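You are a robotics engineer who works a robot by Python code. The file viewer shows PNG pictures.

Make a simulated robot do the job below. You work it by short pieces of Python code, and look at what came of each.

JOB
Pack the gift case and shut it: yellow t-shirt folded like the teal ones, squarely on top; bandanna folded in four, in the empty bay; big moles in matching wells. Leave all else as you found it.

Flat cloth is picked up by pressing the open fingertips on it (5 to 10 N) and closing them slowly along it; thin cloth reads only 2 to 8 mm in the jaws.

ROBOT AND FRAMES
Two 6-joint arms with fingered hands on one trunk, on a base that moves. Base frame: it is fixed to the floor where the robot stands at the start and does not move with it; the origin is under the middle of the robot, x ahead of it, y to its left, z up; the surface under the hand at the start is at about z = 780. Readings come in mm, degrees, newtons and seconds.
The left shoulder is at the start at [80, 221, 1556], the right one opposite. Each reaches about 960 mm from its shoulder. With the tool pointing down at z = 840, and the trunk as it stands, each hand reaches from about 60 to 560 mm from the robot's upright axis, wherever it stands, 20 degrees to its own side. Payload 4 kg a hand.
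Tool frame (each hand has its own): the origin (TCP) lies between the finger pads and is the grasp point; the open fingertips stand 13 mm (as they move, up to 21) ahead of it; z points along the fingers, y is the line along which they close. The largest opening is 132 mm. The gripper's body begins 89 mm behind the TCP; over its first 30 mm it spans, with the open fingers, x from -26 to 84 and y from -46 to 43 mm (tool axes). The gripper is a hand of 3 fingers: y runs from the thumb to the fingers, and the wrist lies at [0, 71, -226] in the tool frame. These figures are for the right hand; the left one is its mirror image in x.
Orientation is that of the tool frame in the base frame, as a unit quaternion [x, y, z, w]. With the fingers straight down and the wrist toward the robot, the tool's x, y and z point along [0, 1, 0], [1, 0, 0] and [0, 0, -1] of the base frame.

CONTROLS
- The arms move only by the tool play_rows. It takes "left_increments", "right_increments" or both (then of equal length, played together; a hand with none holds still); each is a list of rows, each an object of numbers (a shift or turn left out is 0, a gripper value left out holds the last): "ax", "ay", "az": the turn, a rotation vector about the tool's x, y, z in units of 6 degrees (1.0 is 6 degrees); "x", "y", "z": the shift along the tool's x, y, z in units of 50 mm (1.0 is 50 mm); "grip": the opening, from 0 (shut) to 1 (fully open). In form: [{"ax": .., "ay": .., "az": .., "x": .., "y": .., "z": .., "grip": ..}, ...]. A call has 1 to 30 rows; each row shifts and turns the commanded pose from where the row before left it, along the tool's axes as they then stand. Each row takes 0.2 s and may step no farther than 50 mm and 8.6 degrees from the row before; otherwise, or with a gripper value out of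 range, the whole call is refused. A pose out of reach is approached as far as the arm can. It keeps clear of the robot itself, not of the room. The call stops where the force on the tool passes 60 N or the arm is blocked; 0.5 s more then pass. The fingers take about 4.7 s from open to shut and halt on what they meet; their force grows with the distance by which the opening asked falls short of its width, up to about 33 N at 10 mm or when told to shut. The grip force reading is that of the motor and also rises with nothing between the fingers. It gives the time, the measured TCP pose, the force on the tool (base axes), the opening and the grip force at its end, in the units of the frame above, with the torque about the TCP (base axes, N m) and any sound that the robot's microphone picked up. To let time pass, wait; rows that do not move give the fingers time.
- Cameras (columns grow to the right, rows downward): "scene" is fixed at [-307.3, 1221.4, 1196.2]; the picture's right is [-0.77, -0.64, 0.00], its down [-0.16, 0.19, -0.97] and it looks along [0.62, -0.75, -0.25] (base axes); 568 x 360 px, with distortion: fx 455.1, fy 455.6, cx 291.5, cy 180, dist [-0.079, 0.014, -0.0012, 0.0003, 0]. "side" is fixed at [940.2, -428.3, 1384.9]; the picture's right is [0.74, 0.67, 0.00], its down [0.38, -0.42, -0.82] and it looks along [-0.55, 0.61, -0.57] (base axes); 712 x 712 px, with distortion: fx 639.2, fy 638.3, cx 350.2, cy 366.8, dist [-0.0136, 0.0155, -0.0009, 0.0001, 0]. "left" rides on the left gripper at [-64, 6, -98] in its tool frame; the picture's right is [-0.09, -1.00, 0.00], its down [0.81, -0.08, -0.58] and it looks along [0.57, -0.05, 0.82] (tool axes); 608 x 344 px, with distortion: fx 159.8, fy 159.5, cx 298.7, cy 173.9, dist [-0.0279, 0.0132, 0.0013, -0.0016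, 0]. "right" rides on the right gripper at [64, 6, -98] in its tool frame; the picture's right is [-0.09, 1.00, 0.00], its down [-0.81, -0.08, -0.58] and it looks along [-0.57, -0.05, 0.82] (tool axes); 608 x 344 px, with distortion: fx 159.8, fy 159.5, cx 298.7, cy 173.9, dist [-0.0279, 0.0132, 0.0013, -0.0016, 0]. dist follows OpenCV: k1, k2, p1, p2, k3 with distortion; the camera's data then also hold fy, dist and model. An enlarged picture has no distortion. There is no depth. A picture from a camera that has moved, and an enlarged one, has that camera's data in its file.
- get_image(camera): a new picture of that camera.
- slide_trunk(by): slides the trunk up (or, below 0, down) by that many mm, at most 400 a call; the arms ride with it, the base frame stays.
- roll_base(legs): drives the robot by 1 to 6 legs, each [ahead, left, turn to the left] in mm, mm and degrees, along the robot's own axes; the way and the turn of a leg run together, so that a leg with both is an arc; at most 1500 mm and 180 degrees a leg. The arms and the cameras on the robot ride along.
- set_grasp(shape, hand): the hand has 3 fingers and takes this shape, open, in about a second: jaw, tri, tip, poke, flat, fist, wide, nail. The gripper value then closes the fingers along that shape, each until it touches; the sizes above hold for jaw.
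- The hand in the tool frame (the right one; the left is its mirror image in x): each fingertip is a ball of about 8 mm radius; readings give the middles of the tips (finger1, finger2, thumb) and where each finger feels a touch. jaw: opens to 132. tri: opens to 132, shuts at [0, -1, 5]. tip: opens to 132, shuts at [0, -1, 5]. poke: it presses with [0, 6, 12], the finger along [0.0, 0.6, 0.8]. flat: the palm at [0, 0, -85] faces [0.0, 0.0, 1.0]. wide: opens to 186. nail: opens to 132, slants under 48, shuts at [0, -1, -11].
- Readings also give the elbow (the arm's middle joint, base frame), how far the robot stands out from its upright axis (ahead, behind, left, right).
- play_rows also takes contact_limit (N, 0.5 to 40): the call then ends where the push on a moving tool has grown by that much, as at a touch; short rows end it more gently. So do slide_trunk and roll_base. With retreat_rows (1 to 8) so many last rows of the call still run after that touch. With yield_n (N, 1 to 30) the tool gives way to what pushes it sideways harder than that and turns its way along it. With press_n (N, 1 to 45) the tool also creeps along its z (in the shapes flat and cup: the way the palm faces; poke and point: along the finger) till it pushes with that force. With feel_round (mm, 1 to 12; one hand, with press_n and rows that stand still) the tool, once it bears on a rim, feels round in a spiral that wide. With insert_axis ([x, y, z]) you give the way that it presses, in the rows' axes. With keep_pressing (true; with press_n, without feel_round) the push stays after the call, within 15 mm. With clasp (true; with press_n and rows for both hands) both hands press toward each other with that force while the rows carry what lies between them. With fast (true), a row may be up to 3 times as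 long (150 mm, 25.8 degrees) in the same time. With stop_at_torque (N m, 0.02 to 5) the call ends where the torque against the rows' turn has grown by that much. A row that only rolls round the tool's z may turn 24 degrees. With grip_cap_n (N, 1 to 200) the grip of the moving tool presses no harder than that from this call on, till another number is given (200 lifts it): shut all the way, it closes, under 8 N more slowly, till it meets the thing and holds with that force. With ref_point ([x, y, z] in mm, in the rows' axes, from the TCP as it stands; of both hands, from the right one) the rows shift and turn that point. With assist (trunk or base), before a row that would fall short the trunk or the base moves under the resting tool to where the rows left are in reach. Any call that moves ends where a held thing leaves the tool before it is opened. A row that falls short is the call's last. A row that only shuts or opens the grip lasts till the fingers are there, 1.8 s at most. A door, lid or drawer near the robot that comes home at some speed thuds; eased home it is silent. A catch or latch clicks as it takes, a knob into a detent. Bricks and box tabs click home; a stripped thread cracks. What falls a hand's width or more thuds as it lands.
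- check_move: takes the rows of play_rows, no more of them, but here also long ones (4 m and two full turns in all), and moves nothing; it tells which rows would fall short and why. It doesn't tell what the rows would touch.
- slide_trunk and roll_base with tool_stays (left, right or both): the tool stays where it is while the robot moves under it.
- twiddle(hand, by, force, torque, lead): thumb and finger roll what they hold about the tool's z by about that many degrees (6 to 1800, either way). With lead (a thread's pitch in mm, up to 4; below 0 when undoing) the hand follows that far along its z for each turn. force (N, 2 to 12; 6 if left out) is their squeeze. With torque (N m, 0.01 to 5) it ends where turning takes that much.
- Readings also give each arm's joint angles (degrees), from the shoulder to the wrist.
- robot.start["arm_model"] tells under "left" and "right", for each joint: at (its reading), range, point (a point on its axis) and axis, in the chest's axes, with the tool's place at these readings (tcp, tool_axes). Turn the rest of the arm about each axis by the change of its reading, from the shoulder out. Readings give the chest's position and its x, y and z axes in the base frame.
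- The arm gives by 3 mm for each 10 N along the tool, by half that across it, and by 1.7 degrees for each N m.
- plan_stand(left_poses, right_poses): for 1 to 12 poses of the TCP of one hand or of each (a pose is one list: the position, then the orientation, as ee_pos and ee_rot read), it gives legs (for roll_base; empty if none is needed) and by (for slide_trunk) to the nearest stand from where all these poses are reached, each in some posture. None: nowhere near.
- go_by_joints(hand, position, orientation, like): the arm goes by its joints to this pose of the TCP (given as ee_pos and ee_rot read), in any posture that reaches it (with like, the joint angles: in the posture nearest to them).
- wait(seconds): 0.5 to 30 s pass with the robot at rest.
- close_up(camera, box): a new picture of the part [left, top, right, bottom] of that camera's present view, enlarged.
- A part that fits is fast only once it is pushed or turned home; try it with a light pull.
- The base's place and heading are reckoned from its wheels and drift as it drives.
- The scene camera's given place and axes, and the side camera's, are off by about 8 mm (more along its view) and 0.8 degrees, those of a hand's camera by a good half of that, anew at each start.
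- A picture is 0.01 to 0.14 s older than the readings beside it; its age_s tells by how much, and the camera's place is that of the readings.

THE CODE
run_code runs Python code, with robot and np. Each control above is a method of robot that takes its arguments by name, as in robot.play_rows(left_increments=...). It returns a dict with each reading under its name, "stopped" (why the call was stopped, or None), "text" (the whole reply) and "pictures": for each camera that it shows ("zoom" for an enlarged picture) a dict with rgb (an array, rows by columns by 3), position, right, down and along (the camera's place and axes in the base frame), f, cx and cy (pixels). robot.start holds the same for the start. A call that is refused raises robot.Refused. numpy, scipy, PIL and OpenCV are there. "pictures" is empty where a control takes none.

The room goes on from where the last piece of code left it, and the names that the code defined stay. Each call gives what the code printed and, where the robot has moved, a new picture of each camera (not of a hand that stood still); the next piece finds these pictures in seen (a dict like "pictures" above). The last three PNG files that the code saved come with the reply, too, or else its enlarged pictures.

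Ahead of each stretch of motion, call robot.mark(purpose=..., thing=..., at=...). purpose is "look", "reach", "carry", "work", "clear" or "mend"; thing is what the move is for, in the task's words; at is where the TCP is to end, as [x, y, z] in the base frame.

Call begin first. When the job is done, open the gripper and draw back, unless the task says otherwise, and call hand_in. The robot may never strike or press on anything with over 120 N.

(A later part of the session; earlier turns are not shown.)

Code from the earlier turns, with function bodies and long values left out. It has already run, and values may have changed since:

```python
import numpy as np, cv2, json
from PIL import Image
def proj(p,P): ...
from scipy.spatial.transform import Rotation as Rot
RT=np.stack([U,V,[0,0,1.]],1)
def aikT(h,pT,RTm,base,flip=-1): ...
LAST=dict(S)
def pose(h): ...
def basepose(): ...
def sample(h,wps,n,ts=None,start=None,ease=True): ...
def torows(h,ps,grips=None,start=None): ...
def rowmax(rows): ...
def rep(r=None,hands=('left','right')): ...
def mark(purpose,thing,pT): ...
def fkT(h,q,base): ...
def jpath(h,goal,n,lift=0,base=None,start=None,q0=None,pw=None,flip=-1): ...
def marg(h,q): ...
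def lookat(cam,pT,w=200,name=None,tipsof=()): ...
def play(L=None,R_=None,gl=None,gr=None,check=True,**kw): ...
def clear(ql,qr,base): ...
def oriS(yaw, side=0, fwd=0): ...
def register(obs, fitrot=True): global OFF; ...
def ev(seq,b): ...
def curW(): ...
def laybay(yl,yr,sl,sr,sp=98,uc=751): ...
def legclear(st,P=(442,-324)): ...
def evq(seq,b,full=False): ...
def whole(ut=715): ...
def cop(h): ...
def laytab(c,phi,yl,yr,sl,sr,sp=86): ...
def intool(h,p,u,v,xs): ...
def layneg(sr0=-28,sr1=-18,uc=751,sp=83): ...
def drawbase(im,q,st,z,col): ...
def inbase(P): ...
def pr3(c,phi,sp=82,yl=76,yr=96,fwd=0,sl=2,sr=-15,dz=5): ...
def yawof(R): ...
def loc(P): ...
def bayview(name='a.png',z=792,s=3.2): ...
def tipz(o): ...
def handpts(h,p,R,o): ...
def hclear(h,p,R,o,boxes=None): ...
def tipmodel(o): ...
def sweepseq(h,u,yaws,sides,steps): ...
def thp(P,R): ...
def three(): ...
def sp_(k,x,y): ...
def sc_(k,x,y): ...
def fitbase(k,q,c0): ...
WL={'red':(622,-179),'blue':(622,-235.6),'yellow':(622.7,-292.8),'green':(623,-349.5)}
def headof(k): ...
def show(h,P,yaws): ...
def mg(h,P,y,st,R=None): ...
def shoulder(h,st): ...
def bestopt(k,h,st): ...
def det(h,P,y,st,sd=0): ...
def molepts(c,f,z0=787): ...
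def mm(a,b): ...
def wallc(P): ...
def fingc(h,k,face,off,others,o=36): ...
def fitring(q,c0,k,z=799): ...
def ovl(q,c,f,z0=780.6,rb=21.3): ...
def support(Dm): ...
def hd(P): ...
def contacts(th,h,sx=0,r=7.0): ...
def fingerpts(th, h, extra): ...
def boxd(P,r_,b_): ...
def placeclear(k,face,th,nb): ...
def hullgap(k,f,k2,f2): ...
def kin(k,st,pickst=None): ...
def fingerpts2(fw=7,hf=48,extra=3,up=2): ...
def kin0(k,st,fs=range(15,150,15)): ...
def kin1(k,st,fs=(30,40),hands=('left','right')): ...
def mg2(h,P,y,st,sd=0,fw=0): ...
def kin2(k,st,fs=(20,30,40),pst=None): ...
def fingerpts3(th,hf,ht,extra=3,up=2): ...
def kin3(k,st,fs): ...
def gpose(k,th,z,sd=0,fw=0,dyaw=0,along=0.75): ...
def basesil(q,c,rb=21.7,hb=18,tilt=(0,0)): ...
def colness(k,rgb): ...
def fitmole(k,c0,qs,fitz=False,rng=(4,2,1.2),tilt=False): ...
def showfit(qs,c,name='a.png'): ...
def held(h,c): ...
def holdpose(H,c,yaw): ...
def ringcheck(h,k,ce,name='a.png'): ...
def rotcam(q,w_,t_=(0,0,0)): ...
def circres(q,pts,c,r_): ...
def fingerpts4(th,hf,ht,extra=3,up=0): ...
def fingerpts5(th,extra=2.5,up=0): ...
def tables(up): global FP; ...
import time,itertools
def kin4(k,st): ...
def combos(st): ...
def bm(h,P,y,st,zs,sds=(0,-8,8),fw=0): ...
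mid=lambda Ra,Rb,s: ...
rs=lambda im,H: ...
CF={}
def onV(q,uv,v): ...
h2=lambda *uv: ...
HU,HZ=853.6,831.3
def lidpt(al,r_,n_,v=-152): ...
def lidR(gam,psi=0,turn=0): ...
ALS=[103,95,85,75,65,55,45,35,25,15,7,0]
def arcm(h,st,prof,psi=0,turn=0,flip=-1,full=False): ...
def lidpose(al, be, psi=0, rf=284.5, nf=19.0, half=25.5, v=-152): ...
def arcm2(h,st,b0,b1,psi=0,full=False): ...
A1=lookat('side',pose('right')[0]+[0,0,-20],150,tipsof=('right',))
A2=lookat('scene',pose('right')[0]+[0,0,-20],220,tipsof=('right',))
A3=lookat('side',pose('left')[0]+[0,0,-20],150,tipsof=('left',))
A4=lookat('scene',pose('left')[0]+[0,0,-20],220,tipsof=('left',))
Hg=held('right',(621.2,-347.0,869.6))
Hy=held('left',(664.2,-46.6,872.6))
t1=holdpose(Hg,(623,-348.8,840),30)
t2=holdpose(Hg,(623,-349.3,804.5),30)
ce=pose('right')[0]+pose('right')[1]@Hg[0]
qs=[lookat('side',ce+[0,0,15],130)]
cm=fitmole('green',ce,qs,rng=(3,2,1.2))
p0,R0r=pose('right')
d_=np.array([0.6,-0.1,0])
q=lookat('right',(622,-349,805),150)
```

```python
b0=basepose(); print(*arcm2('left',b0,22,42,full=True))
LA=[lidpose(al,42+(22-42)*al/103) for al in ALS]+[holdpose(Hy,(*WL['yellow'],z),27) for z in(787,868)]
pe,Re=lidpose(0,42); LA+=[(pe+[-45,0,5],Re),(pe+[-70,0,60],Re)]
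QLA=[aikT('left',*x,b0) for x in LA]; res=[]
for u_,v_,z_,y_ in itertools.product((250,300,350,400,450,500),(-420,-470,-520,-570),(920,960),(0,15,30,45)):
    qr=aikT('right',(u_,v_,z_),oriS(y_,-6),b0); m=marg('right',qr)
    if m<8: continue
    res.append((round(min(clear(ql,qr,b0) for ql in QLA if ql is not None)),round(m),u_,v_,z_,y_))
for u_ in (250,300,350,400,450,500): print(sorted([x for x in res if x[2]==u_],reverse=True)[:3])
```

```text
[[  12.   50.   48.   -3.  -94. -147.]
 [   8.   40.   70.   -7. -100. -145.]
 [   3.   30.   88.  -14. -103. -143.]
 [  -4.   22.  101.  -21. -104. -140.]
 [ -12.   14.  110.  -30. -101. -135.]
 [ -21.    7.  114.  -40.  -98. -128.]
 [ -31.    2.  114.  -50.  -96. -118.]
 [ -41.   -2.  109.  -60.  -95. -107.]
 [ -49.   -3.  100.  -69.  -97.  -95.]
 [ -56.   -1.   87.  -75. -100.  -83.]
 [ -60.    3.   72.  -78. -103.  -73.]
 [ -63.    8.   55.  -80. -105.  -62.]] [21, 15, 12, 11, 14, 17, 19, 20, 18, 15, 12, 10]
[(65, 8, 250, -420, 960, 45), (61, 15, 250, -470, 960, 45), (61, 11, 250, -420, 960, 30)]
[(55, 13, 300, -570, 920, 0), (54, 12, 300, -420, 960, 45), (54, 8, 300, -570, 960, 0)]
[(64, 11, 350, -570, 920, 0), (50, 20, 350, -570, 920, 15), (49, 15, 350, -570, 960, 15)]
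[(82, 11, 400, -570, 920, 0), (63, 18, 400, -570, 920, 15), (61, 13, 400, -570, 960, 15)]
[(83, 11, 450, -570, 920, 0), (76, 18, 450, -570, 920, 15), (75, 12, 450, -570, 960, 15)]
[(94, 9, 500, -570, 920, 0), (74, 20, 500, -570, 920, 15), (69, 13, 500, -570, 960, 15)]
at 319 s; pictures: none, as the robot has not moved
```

```python
pR,RR=pose('right'); pL,RL=pose('left')
mark('clear','green mole',pR+[0,0,46])
r=play(None,[(pR,RR)]*2+[(pR+[0,0,z_],RR) for z_ in(4,13,28,46)],gr=[36.5,39,39,39,39,39])
park=(np.array([510,-560,925.]),oriS(14,-6))
Rp=sample('right',[((600,-410,912),mid(RR,park[1],0.3)),park],14,ts=[0.35,1]); Rp+= [park]*10
fy=27
Lp=[(pL,RL)]*3+sample('left',[holdpose(Hy,c_,y_) for c_,y_ in(((645,-170,872),37),((625,-280,866),28),((622.7,-292.8,845),fy),((622.7,-292.8,816),fy))],21,ts=[0.32,0.62,0.8,1])
print(evq(list(zip(Lp,Rp)),basepose(),True)); print([np.round(p+R@Hy[0]).astype(int).tolist() for p,R in Lp[2:]])
q=lookat('side',(622,-300,820),220,'b.png')
```

```text
t 320.9 stopped None {}
right T [ 624.  -348.9  885.3] y [0.87 0.5  0.  ] z [ 0.05 -0.09 -0.99] F [-0.3, -0.5, -0.7] open 38.8 gf 0.0 tips [[12.3, 28.0, 5.2], [-12.2, 28.0, 4.7], [0.0, -28.3, 4.2]] {}
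["right joints allow a turn about the tool's z of: [230.0, -110.0]"]
[(14, 12, 152), (14, 12, 164), (14, 11, 178), (15, 11, 181), (16, 11, 184), (17, 11, 187), (17, 11, 188), (18, 12, 189), (19, 12, 190), (20, 13, 190), (21, 14, 189), (22, 15, 185), (23, 16, 179), (24, 17, 175), (25, 17, 162), (26, 17, 157), (27, 17, 155), (28, 17, 156), (29, 17, 158), (30, 17, 161), (30, 17, 161), (28, 17, 162), (26, 17, 163), (25, 17, 163)]
[[665, -47, 872], [663, -60, 872], [660, -74, 872], [658, -90, 872], [655, -107, 872], [652, -125, 872], [649, -144, 872], [646, -164, 872], [642, -186, 872], [638, -210, 871], [633, -235, 870], [629, -258, 869], [626, -274, 867], [625, -282, 865], [624, -288, 859], [623, -291, 852], [623, -293, 845], [623, -293, 839], [623, -293, 833], [623, -293, 827], [623, -293, 821], [623, -293, 816]]
at 321 s; pictures: scene, right, side, b.png
```

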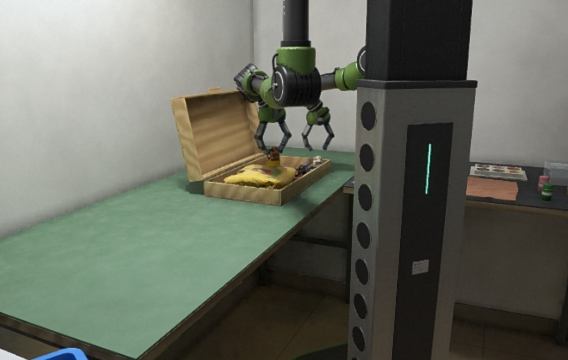

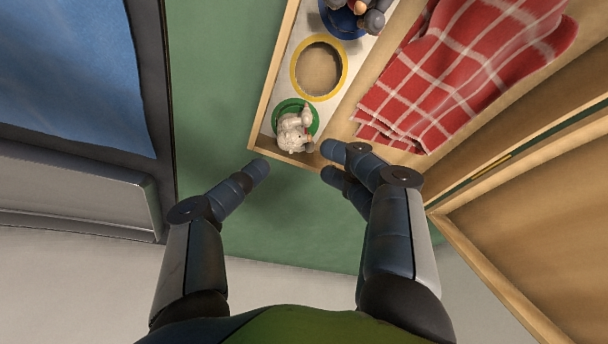

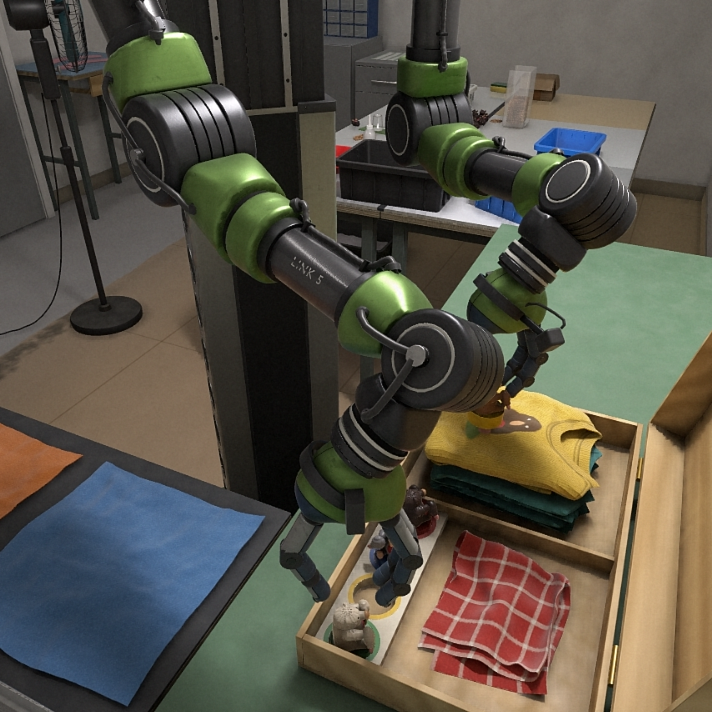

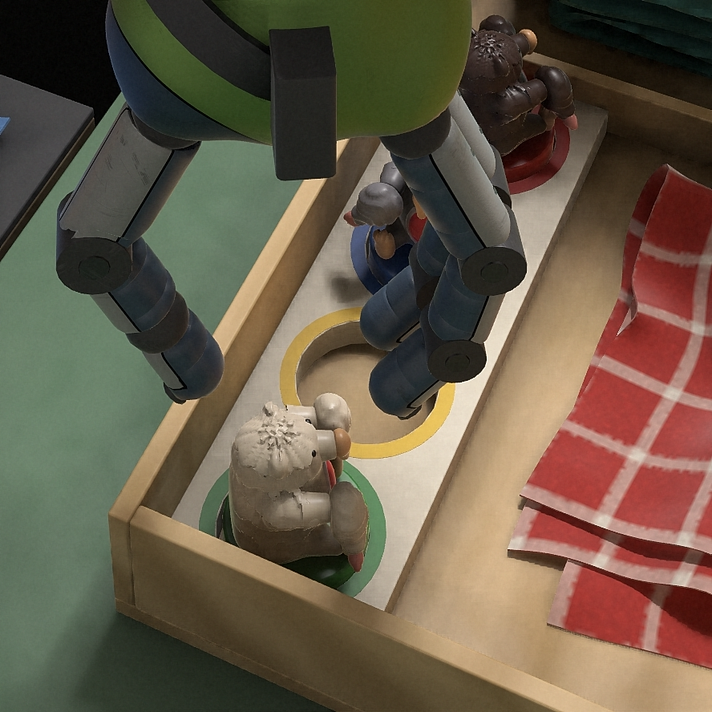

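```python
pR,RR=pose('right')
Rp=sample('right',[((600,-410,912),mid(RR,park[1],0.3)),park],14,ts=[0.35,1]); Rp+= [park]*6
Lp=[(pL,RL)]*2+sample('left',[holdpose(Hy,c_,y_) for c_,y_ in(((645,-170,872),37),((625,-280,866),28),((622.7,-292,850),fy),((622.7,-292.3,836),fy))],18,ts=[0.37,0.72,0.88,1])
print(evq(list(zip(Lp,Rp)),basepose()))
mark('carry','yellow mole',holdpose(Hy,(622.7,-292.8,787),fy)[0])
r=play(Lp,Rp)
ce=pose('left')[0]+pose('left')[1]@Hy[0]; qs=[lookat('side',ce+[0,0,5],150)]
cm=fitmole('yellow',ce,qs,rng=(4,2,1.2)); print(np.round(ce,1),cm); showfit(qs,cm[0],'b.png')
qh=ringcheck('left','yellow',ce,'a.png')
```

```text
(14, 11, 152)
t 326.1 stopped None {}
left T [ 624.4 -292.5  887. ] y [0.89 0.46 0.  ] z [-0.03  0.06 -1.  ] F [-0.3, -0.3, 0.1] open 33.6 gf 14.1 tips [[-12.3, 24.0, 4.9], [12.1, 23.6, 5.3], [0.8, -24.9, 3.9]] {'left_touch': [[-11.6, 18.2, 5.5], [11.6, 17.9, 6.7], [-1.0, -18.3, 4.4]]}
right T [ 510.3 -560.5  925.4] y [ 0.97  0.24 -0.  ] z [ 0.02 -0.11 -0.99] F [-0.1, 0.6, -0.6] open 38.8 gf 0.0 tips [[12.3, 28.0, 5.2], [-12.2, 28.0, 4.7], [0.0, -28.3, 4.2]] {}
["left joints allow a turn about the tool's z of: [50.0, -70.0]", "right joints allow a turn about the tool's z of: [240.0, -100.0]"]
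[ 623.5 -292.7  836.1] (array([ 623.9, -291. ,  836.1]), array([-0., -0.]), 0.22)
at 326 s; pictures: scene, right, left, side, b.png, a.png
```

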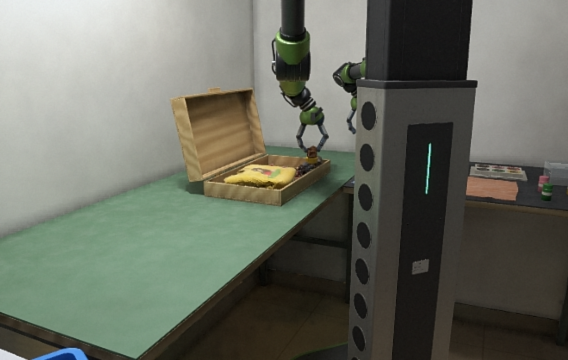

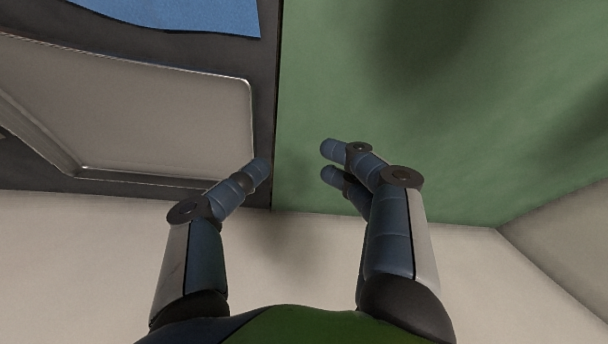

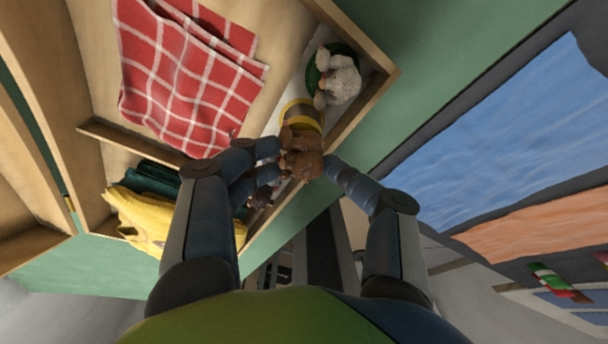

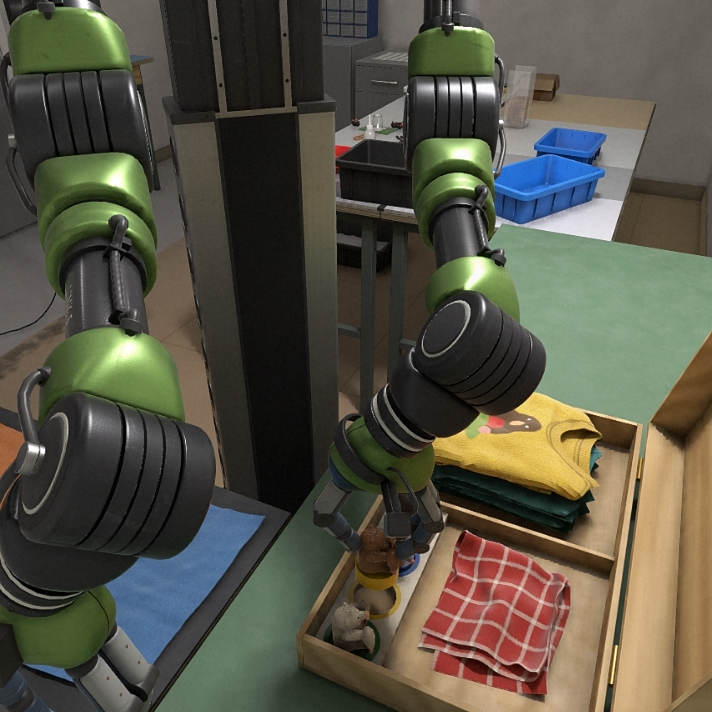

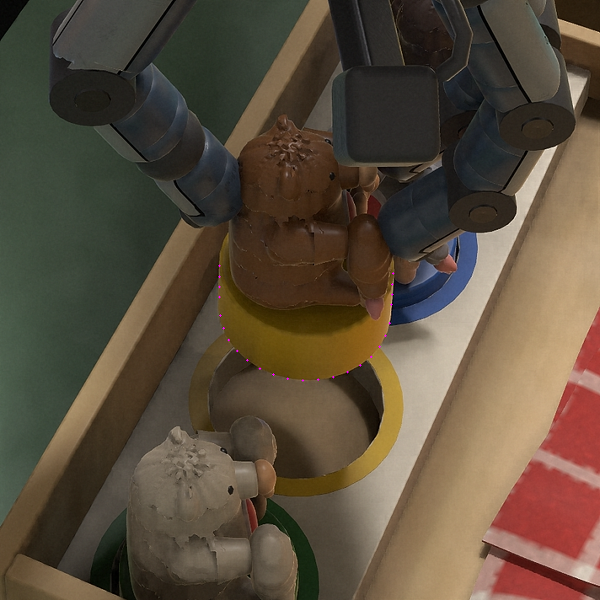

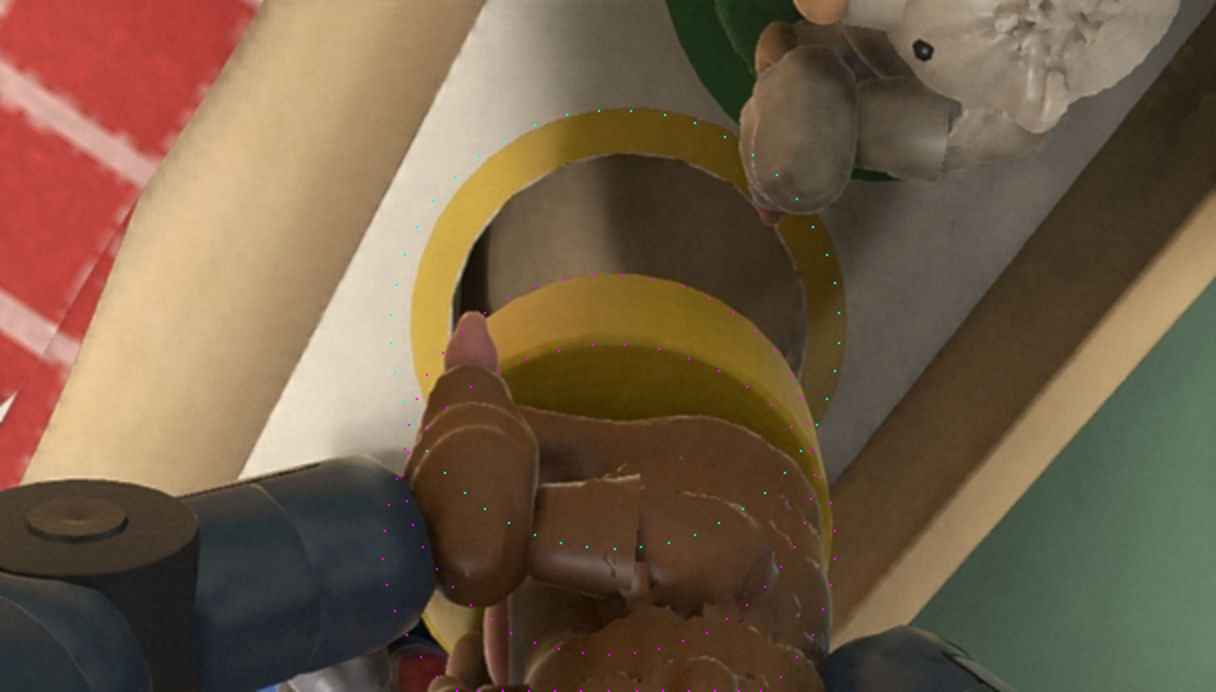

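```python
p0,R0l=pose('left'); d_=np.array([-1.4,-1.3,0])
mark('carry','yellow mole',p0+d_+[0,0,-48])
zs=(3,8,13,18,23,28,32,35,38,41,43.5,46,48,49.5,51)
r=play([(p0+d_*min(1,(i+1)/3)+[0,0,-z],R0l) for i,z in enumerate(zs)],None,contact_limit=3)
print(np.round(pose('left')[0]-p0,1))
q=lookat('side',(622,-293,820),160,'b.png'); q=lookat('left',(622,-293,805),150); Image.fromarray(q['rgb']).resize((1216,690),Image.BICUBIC).save('a.png')
```

```text
t 329.8 stopped stopped in row 15 (left hand): the force on the tool changed by as much as was asked; the commanded pose now lies on the row's line, as far along as the tool got {}
left T [ 622.4 -293.7  838.6] y [0.89 0.45 0.  ] z [-0.03  0.06 -1.  ] F [0.1, 0.0, 2.0] open 32.9 gf 14.1 tips [[-12.5, 22.8, 4.2], [11.6, 23.1, 4.9], [0.8, -24.9, 3.9]] {'left_touch': [[-11.5, 17.8, 6.1], [11.1, 18.9, 6.7], [-1.4, -18.2, 3.8]]}
["left joints allow a turn about the tool's z of: [20.0, -70.0]", "stopped in row 15 (left hand): the force on the tool changed by as much as was asked; the commanded pose now lies on the row's line, as far along as the tool got"]
[ -2.1  -1.2 -48.4]
at 330 s; pictures: scene, left, side, b.png, a.png
```

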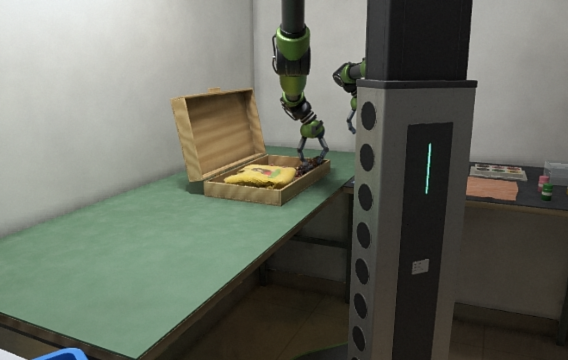

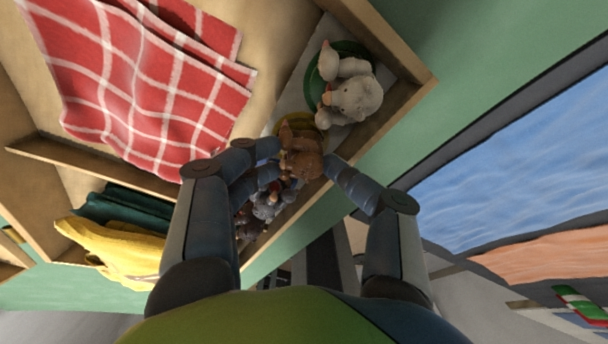

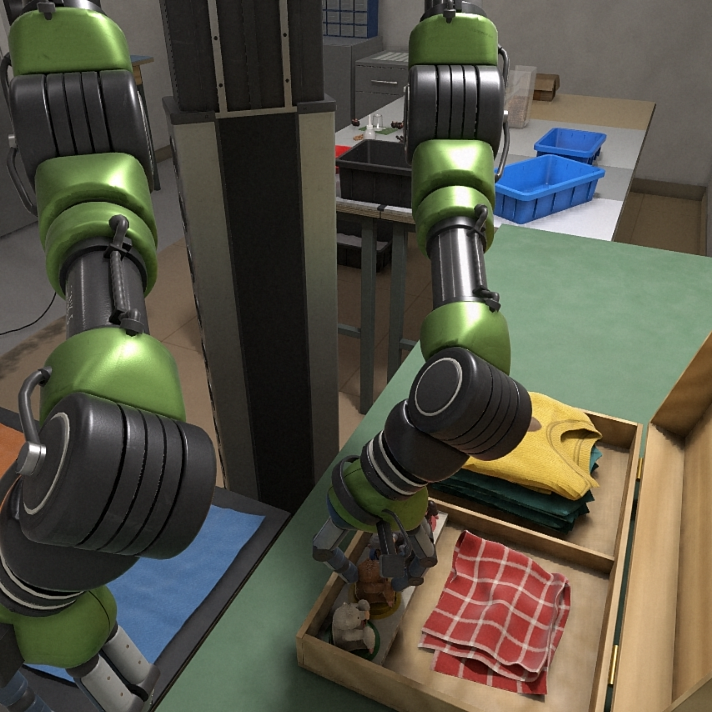

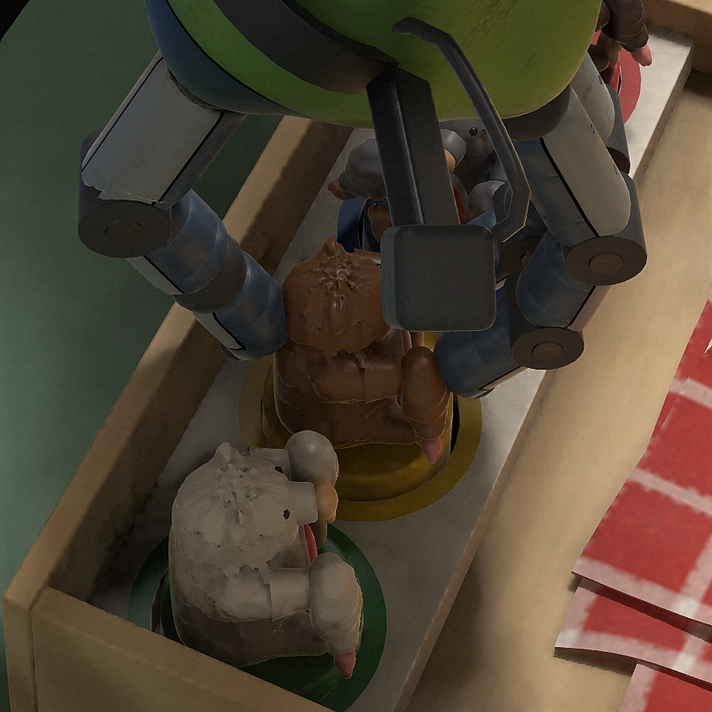

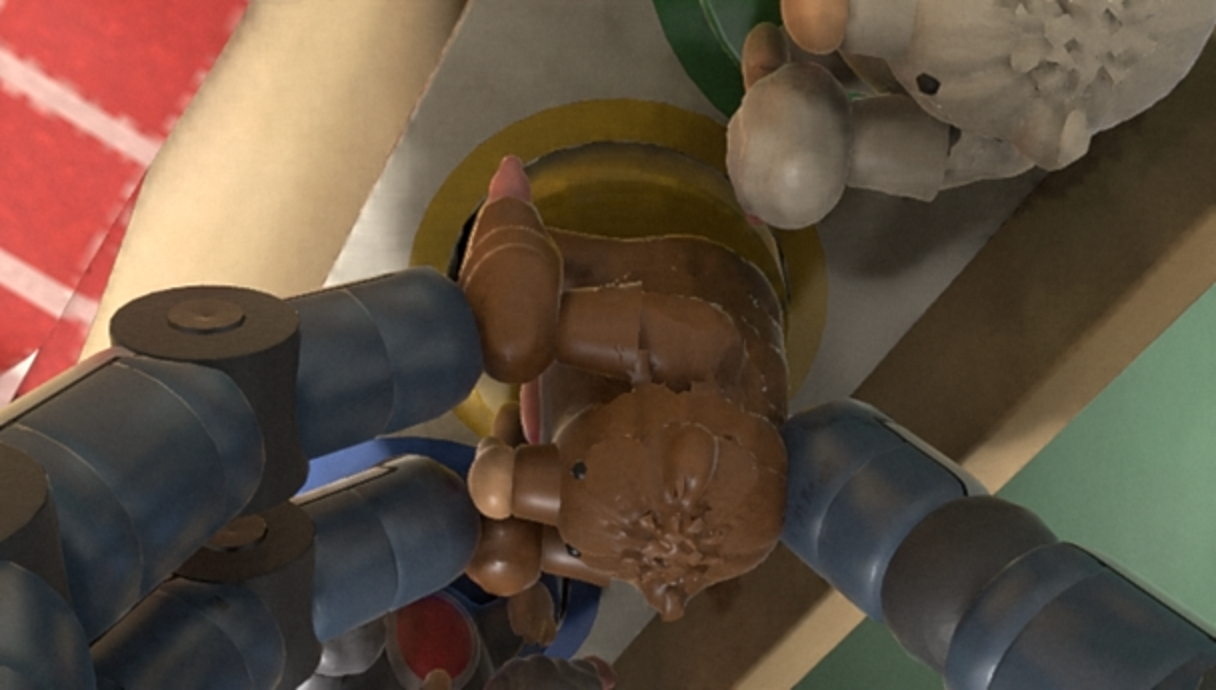

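```python
pL,RL=pose('left')
mark('clear','yellow mole',pL+[0,0,50])
r=play([(pL,RL)]*2+[(pL+[0,0,z_],RL) for z_ in(4,13,30,50)],None,gl=[37,39.5,39.5,39.5,39.5,39.5])
q=lookat('side',(690,-260,810),330,'a.png')
q=lookat('scene',(680,-20,845),380); Image.fromarray(q['rgb']).resize((1420,892),Image.BICUBIC).save('b.png')
q=lookat('scene',(610,-150,845),200); Image.fromarray(q['rgb']).resize((1136,714),Image.BICUBIC).save('c.png')
```

```text
t 331.7 stopped None {}
left T [ 622.4 -293.4  888.3] y [0.89 0.46 0.  ] z [-0.03  0.06 -1.  ] F [-0.6, -0.4, 0.5] open 40.6 gf 0.1 tips [[-11.7, 27.9, 4.9], [12.0, 28.4, 4.7], [0.1, -28.1, 4.4]] {}
["left joints allow a turn about the tool's z of: [60.0, -70.0]"]
at 332 s; pictures: scene, left, side, a.png, b.png, c.png
```

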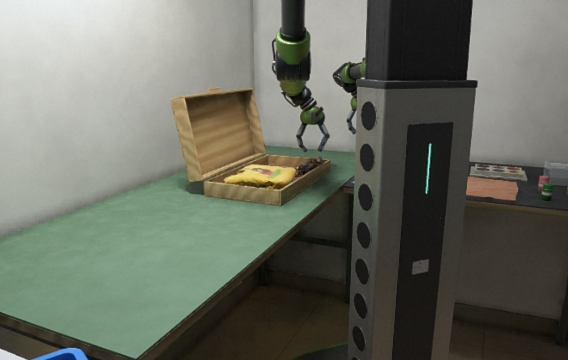

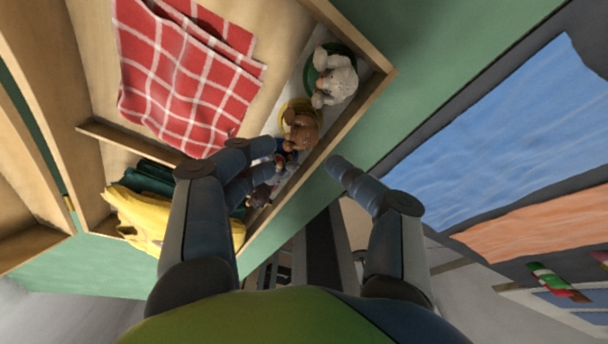

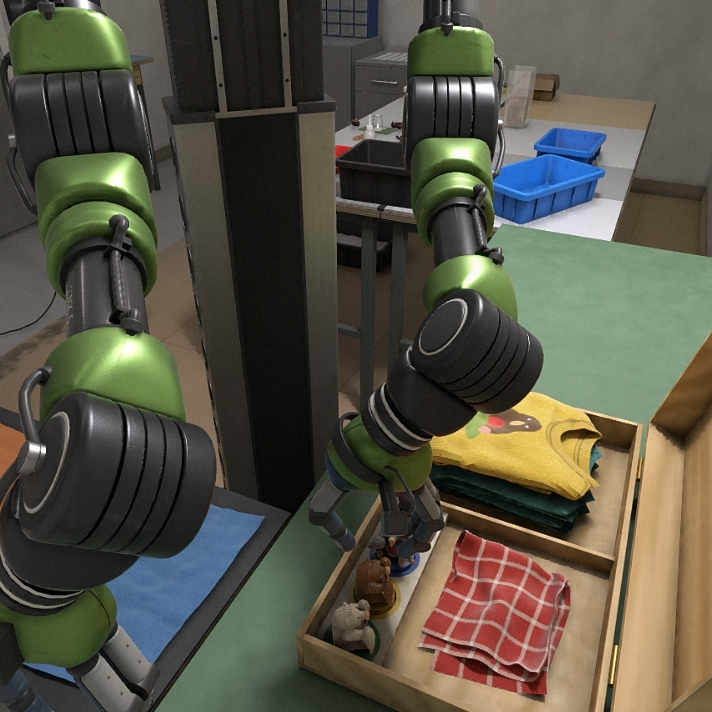

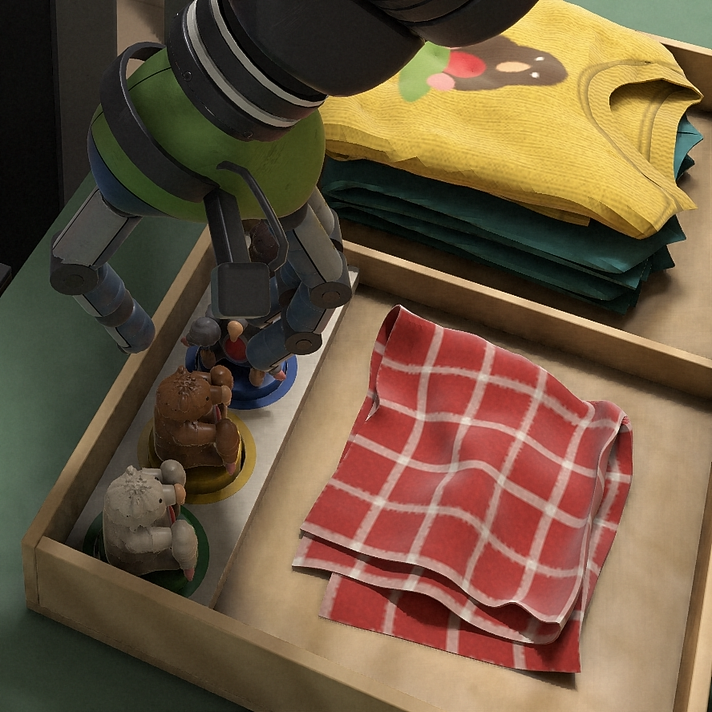

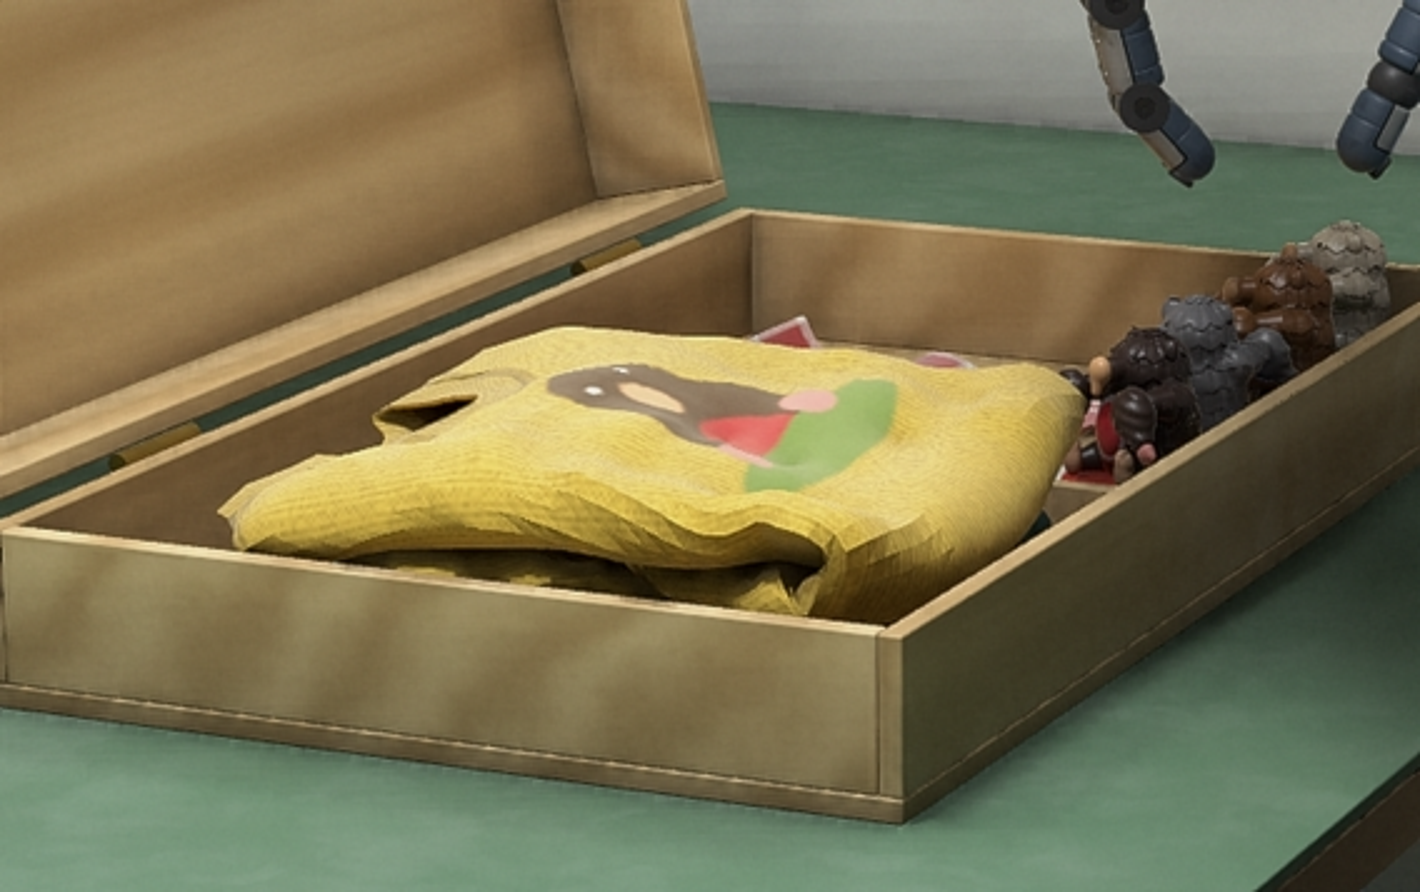

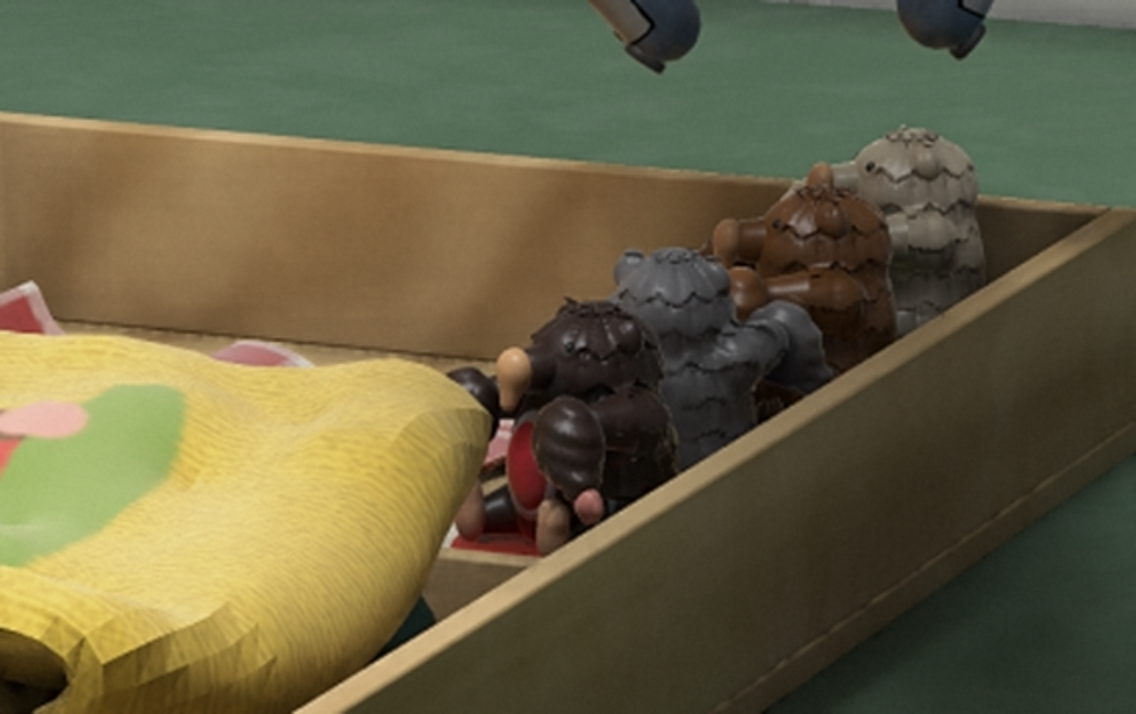

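```python
def tolid(P,al):
    a_=np.radians(al); d_=np.atleast_2d(P)-[HU,0,HZ]; return np.c_[-d_[:,0]*np.cos(a_)+d_[:,2]*np.sin(a_),d_[:,1],d_[:,0]*np.sin(a_)+d_[:,2]*np.cos(a_)]
LB={'lid':((2,272),(-385,81),(0,52.5)),'tab':((272,291.4),(-187,-117),(27.2,35.9))}
def lidclear(h,p,R,o,al=102.8):
    H_=handpts(h,p,R,o); P=tolid([x[0] for x in H_],al); r_=np.array([x[1] for x in H_])
    return round(float(min(boxd(P,r_,b_) for b_ in LB.values())),1)
b0=basepose(); pL,RL=pose('left'); qr=np.array(LAST['right_joint angles'])
pre=lidpose(102.8,8,rf=322,nf=4,half=37)
qg=aikT('left',*pre,b0); print(np.round(qg),marg('left',qg),LAST['left_joint angles'],np.round(pre[0]))
for lift,pw in((0,None),(40,None),(0,[1.3,1.3,1,1,1,1,1]),(30,[1.3,1.4,1,1,1,1,1])):
    Lp=jpath('left',pre,30,lift=lift,pw=pw)
    qs=[aikT('left',*x,b0) for x in Lp]
    print(lift,pw,rowmax(torows('left',Lp)),'marg',round(min(marg('left',q_) for q_ in qs)),'arm',round(min(clear(q_,qr,b0) for q_ in qs if q_ is not None)),'\n  lid',[int(lidclear('left',*x,58)) for x in Lp],'\n  box',min(hclear('left',*x,58) for x in Lp))
    print('  ',[np.round(x[0]).astype(int).tolist() for x in Lp[::3]])
```

```text
[   9.   43.    0.   70.  -12.  -97. -147.] 17.958180510944544 [-21.9, 25.2, 0.0, 57.4, 40.3, -84.4, 90.8] [ 965. -152. 1136.]
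0 None (np.float64(23.0), np.float64(8.6)) marg 18 arm 136 
  lid [160, 146, 132, 119, 106, 92, 80, 69, 60, 53, 49, 46, 45, 45, 36, 31, 26, 15, 1, -11, -11, -11, -10, -10, -9, -6, 2, 13, 25, 29] 
  box (48.3, 'front')
   [[640, -303, 893], [695, -334, 914], [747, -364, 947], [790, -386, 988], [822, -394, 1028], [844, -383, 1060], [864, -352, 1082], [888, -305, 1096], [915, -249, 1109], [945, -190, 1124]]
40 None (np.float64(24.9), np.float64(8.6)) marg 17 arm 128 
  lid [161, 147, 134, 122, 110, 97, 86, 75, 66, 60, 56, 54, 54, 55, 56, 55, 39, 24, 9, -2, -5, -5, -7, -2, 2, 7, 12, 15, 26, 29] 
  box (51.4, 'front')
   [[640, -303, 896], [695, -334, 928], [747, -364, 971], [790, -386, 1021], [822, -394, 1067], [844, -383, 1100], [864, -352, 1117], [888, -305, 1124], [915, -249, 1126], [945, -190, 1131]]
0 [1.3, 1.3, 1, 1, 1, 1, 1] (np.float64(25.3), np.float64(8.5)) marg 18 arm 124 
  lid [165, 155, 145, 136, 125, 115, 105, 97, 90, 85, 82, 80, 79, 72, 58, 47, 41, 33, 25, 9, -6, -11, -11, -10, -10, -9, -3, 8, 22, 29] 
  box (44.0, 'front')
   [[634, -301, 890], [675, -331, 904], [717, -362, 932], [753, -387, 969], [782, -398, 1008], [807, -389, 1041], [833, -359, 1065], [865, -312, 1084], [902, -254, 1101], [941, -192, 1121]]
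30 [1.3, 1.4, 1, 1, 1, 1, 1] (np.float64(24.8), np.float64(8.5)) marg 18 arm 119 
  lid [166, 156, 147, 138, 129, 119, 110, 102, 96, 91, 88, 86, 85, 80, 69, 62, 55, 49, 32, 15, 0, -11, -10, -10, -9, -6, 2, 10, 23, 29] 
  box (45.9, 'front')
   [[634, -301, 892], [675, -329, 913], [715, -359, 947], [751, -383, 989], [779, -394, 1031], [804, -386, 1065], [831, -357, 1087], [863, -310, 1101], [901, -253, 1112], [940, -192, 1125]]
at 332 s; pictures: none, as the robot has not moved
```

```python
from scipy.optimize import minimize
q0=np.array(LAST['left_joint angles']); a0=fkT('left',q0,b0); a1=fkT('left',qg,b0)
e0=(pL-a0[0],Rot.from_matrix(RL@a0[1].T).as_rotvec()); e1=(pre[0]-a1[0],Rot.from_matrix(pre[1]@a1[1].T).as_rotvec())
def bpath(x,n=30,ease=0.08):
    out=[];qs=[]
    for s in np.linspace(0,1,n+1)[1:]:
        s=(1-ease)*s+ease*(0.5-0.5*np.cos(np.pi*s)); q_=q0+s*(qg-q0); q_[[0,1,3,4,5]]+=np.array(x[:5])*np.sin(np.pi*s)+np.array(x[5:])*np.sin(2*np.pi*s)
        p,R,_=fkT('left',q_,b0); qs.append(q_)
        out.append((p+(1-s)*e0[0]+s*e1[0],Rot.from_rotvec((1-s)*e0[1]+s*e1[1]).as_matrix()@R))
    return out,qs
def costb(x):
    Lp,qs=bpath(x,15); P=np.array([pL]+[p for p,R in Lp]); c=np.linalg.norm(np.diff(P,axis=0),axis=1).sum()+2*np.linalg.norm(np.diff(P,2,axis=0),axis=1).sum()
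    cl=np.array([lidclear('left',*y,58) for y in Lp]); need=np.r_[[45]*12,38,30,0]
    c+=8*np.maximum(need-cl,0).sum()+20*sum(max(0,10-marg('left',q_)) for q_ in qs)+5*sum(max(0,80-clear(q_,qr,b0)) for q_ in qs[::2])+5*np.maximum(888-P[:,2],0).sum()
    ang=[np.degrees(Rot.from_matrix(A_[1].T@B_[1]).magnitude()) for A_,B_ in zip([(pL,RL)]+Lp,Lp)]
    return c+60*max(0,max(ang)-16.6)+0.5*sum(ang)
s_=minimize(costb,[5,-8,22,0,0,0,0,0,0,0],method='Powell',options=dict(maxfev=1500,xtol=0.3,ftol=1e-3)); xb=s_.x; print(np.round(xb,1),s_.fun)
Lp,qs=bpath(xb); print(rowmax(torows('left',Lp)),'marg',round(min(marg('left',q_) for q_ in qs)),'arm',round(min(clear(q_,qr,b0) for q_ in qs)),[int(lidclear('left',*x,58)) for x in Lp],min(hclear('left',*x,58) for x in Lp))
print([np.round(x[0]).astype(int).tolist() for x in Lp[::2]])
print('wrist',[np.round(fkT('left',q_,b0)[2][5]).astype(int).tolist() for q_ in qs[::4]])
print(robot.check_move(left_increments=torows('left',Lp,58))['text'][:400])
```

```text
[  3.5  -3.7  21.6  -0.8 -14.1  -0.5  -2.2  -0.2   1.4  -3.3] 932.9427154696189
(np.float64(25.2), np.float64(8.0)) marg 10 arm 138 [159, 145, 133, 121, 109, 98, 89, 82, 75, 68, 63, 58, 59, 67, 58, 49, 44, 45, 48, 52, 55, 57, 57, 55, 52, 41, 32, 30, 32, 29] (54.8, 'front')
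[[643, -300, 899], [680, -313, 924], [715, -325, 956], [746, -335, 992], [776, -343, 1031], [803, -348, 1073], [829, -349, 1112], [853, -344, 1147], [875, -335, 1172], [894, -320, 1186], [911, -300, 1190], [925, -275, 1183], [937, -244, 1170], [948, -209, 1155], [959, -171, 1142]]
wrist [[703, -272, 1130], [745, -255, 1183], [787, -232, 1242], [829, -208, 1304], [870, -186, 1357], [908, -170, 1388], [943, -160, 1392], [973, -154, 1377]]
every row is in reach
left fingertips at the last pose, as now bent (base frame): [[952.0, 145.0, 1141.0], [959.0, 122.0, 1141.0], [1006.0, 149.0, 1122.0]]
at 332 s; pictures: scene, side
```

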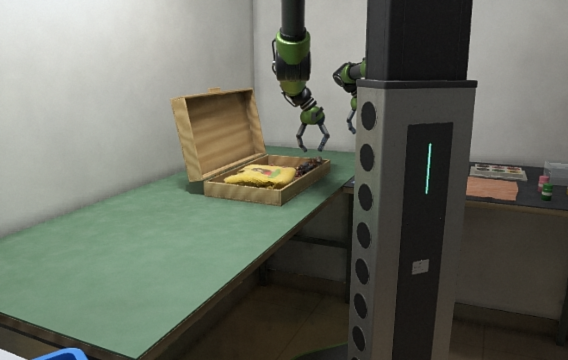

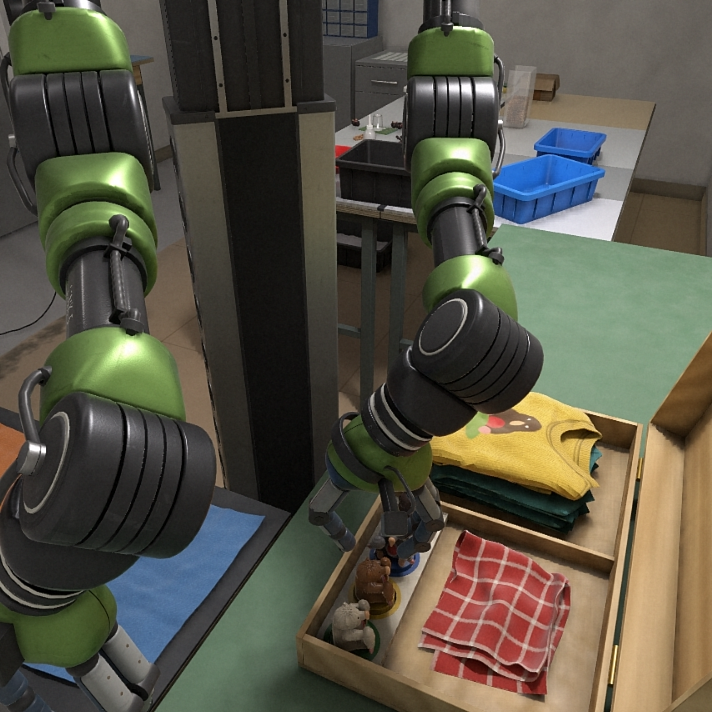

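```python
G0=lidpose(102.8,22,rf=284.5,nf=18,half=23)
mark('reach','lid of the gift case',G0[0])
r=play(Lp,None,gl=list(np.minimum(58,42+np.arange(30)*2.)))
A1=lookat('scene',(950,-152,1125),200,tipsof=('left',)); A2=lookat('left',(945,-152,1112),190,tipsof=('left',))
def drawlid(q,al,im=None):
    im=(q['im'] if im is None else im).copy()
    for (r0,r1),(v0,v1),(n0,n1) in LB.values():
        C={k:lidpt(al,(r0,r1)[k[0]],(n0,n1)[k[2]],(v0,v1)[k[1]]) for k in itertools.product((0,1),repeat=3)}
        for k1 in C:
            for k2 in C:
                if k1<k2 and sum(a_!=b_ for a_,b_ in zip(k1,k2))==1:
                    P=np.linspace(C[k1],C[k2],max(4,int(np.linalg.norm(C[k1]-C[k2])/3)))@RT.T; P=P[(P-q['position'])@q['along']>20]
                    if len(P):
                        for x_,y_ in proj(q,P):
                            if 0<=x_<im.shape[1]-1 and 0<=y_<im.shape[0]-1: im[int(round(y_)),int(round(x_))]=(0,255,255)
    return im
up2=lambda im:cv2.resize(im,None,fx=2,fy=2,interpolation=cv2.INTER_CUBIC)
Image.fromarray(up2(drawlid(A1,102.8))).save('a.png'); Image.fromarray(up2(drawlid(A2,102.8))).save('b.png')
q=lookat('side',(700,-130,820),440,'c.png'); QPACK=q
```

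```text
t 339.0 stopped None {}
left T [ 966.8 -152.5 1135.5] y [-0.93  0.    0.36] z [-0.36 -0.   -0.93] F [0.6, -1.0, 0.5] open 57.7 gf 0.1 tips [[-11.8, 36.6, 5.6], [11.5, 35.4, 5.2], [0.0, -37.9, 3.5]] {}
["left joints allow a turn about the tool's z of: [30.0, -50.0]"]
at 339 s; pictures: scene, left, side, a.png, b.png, c.png
```

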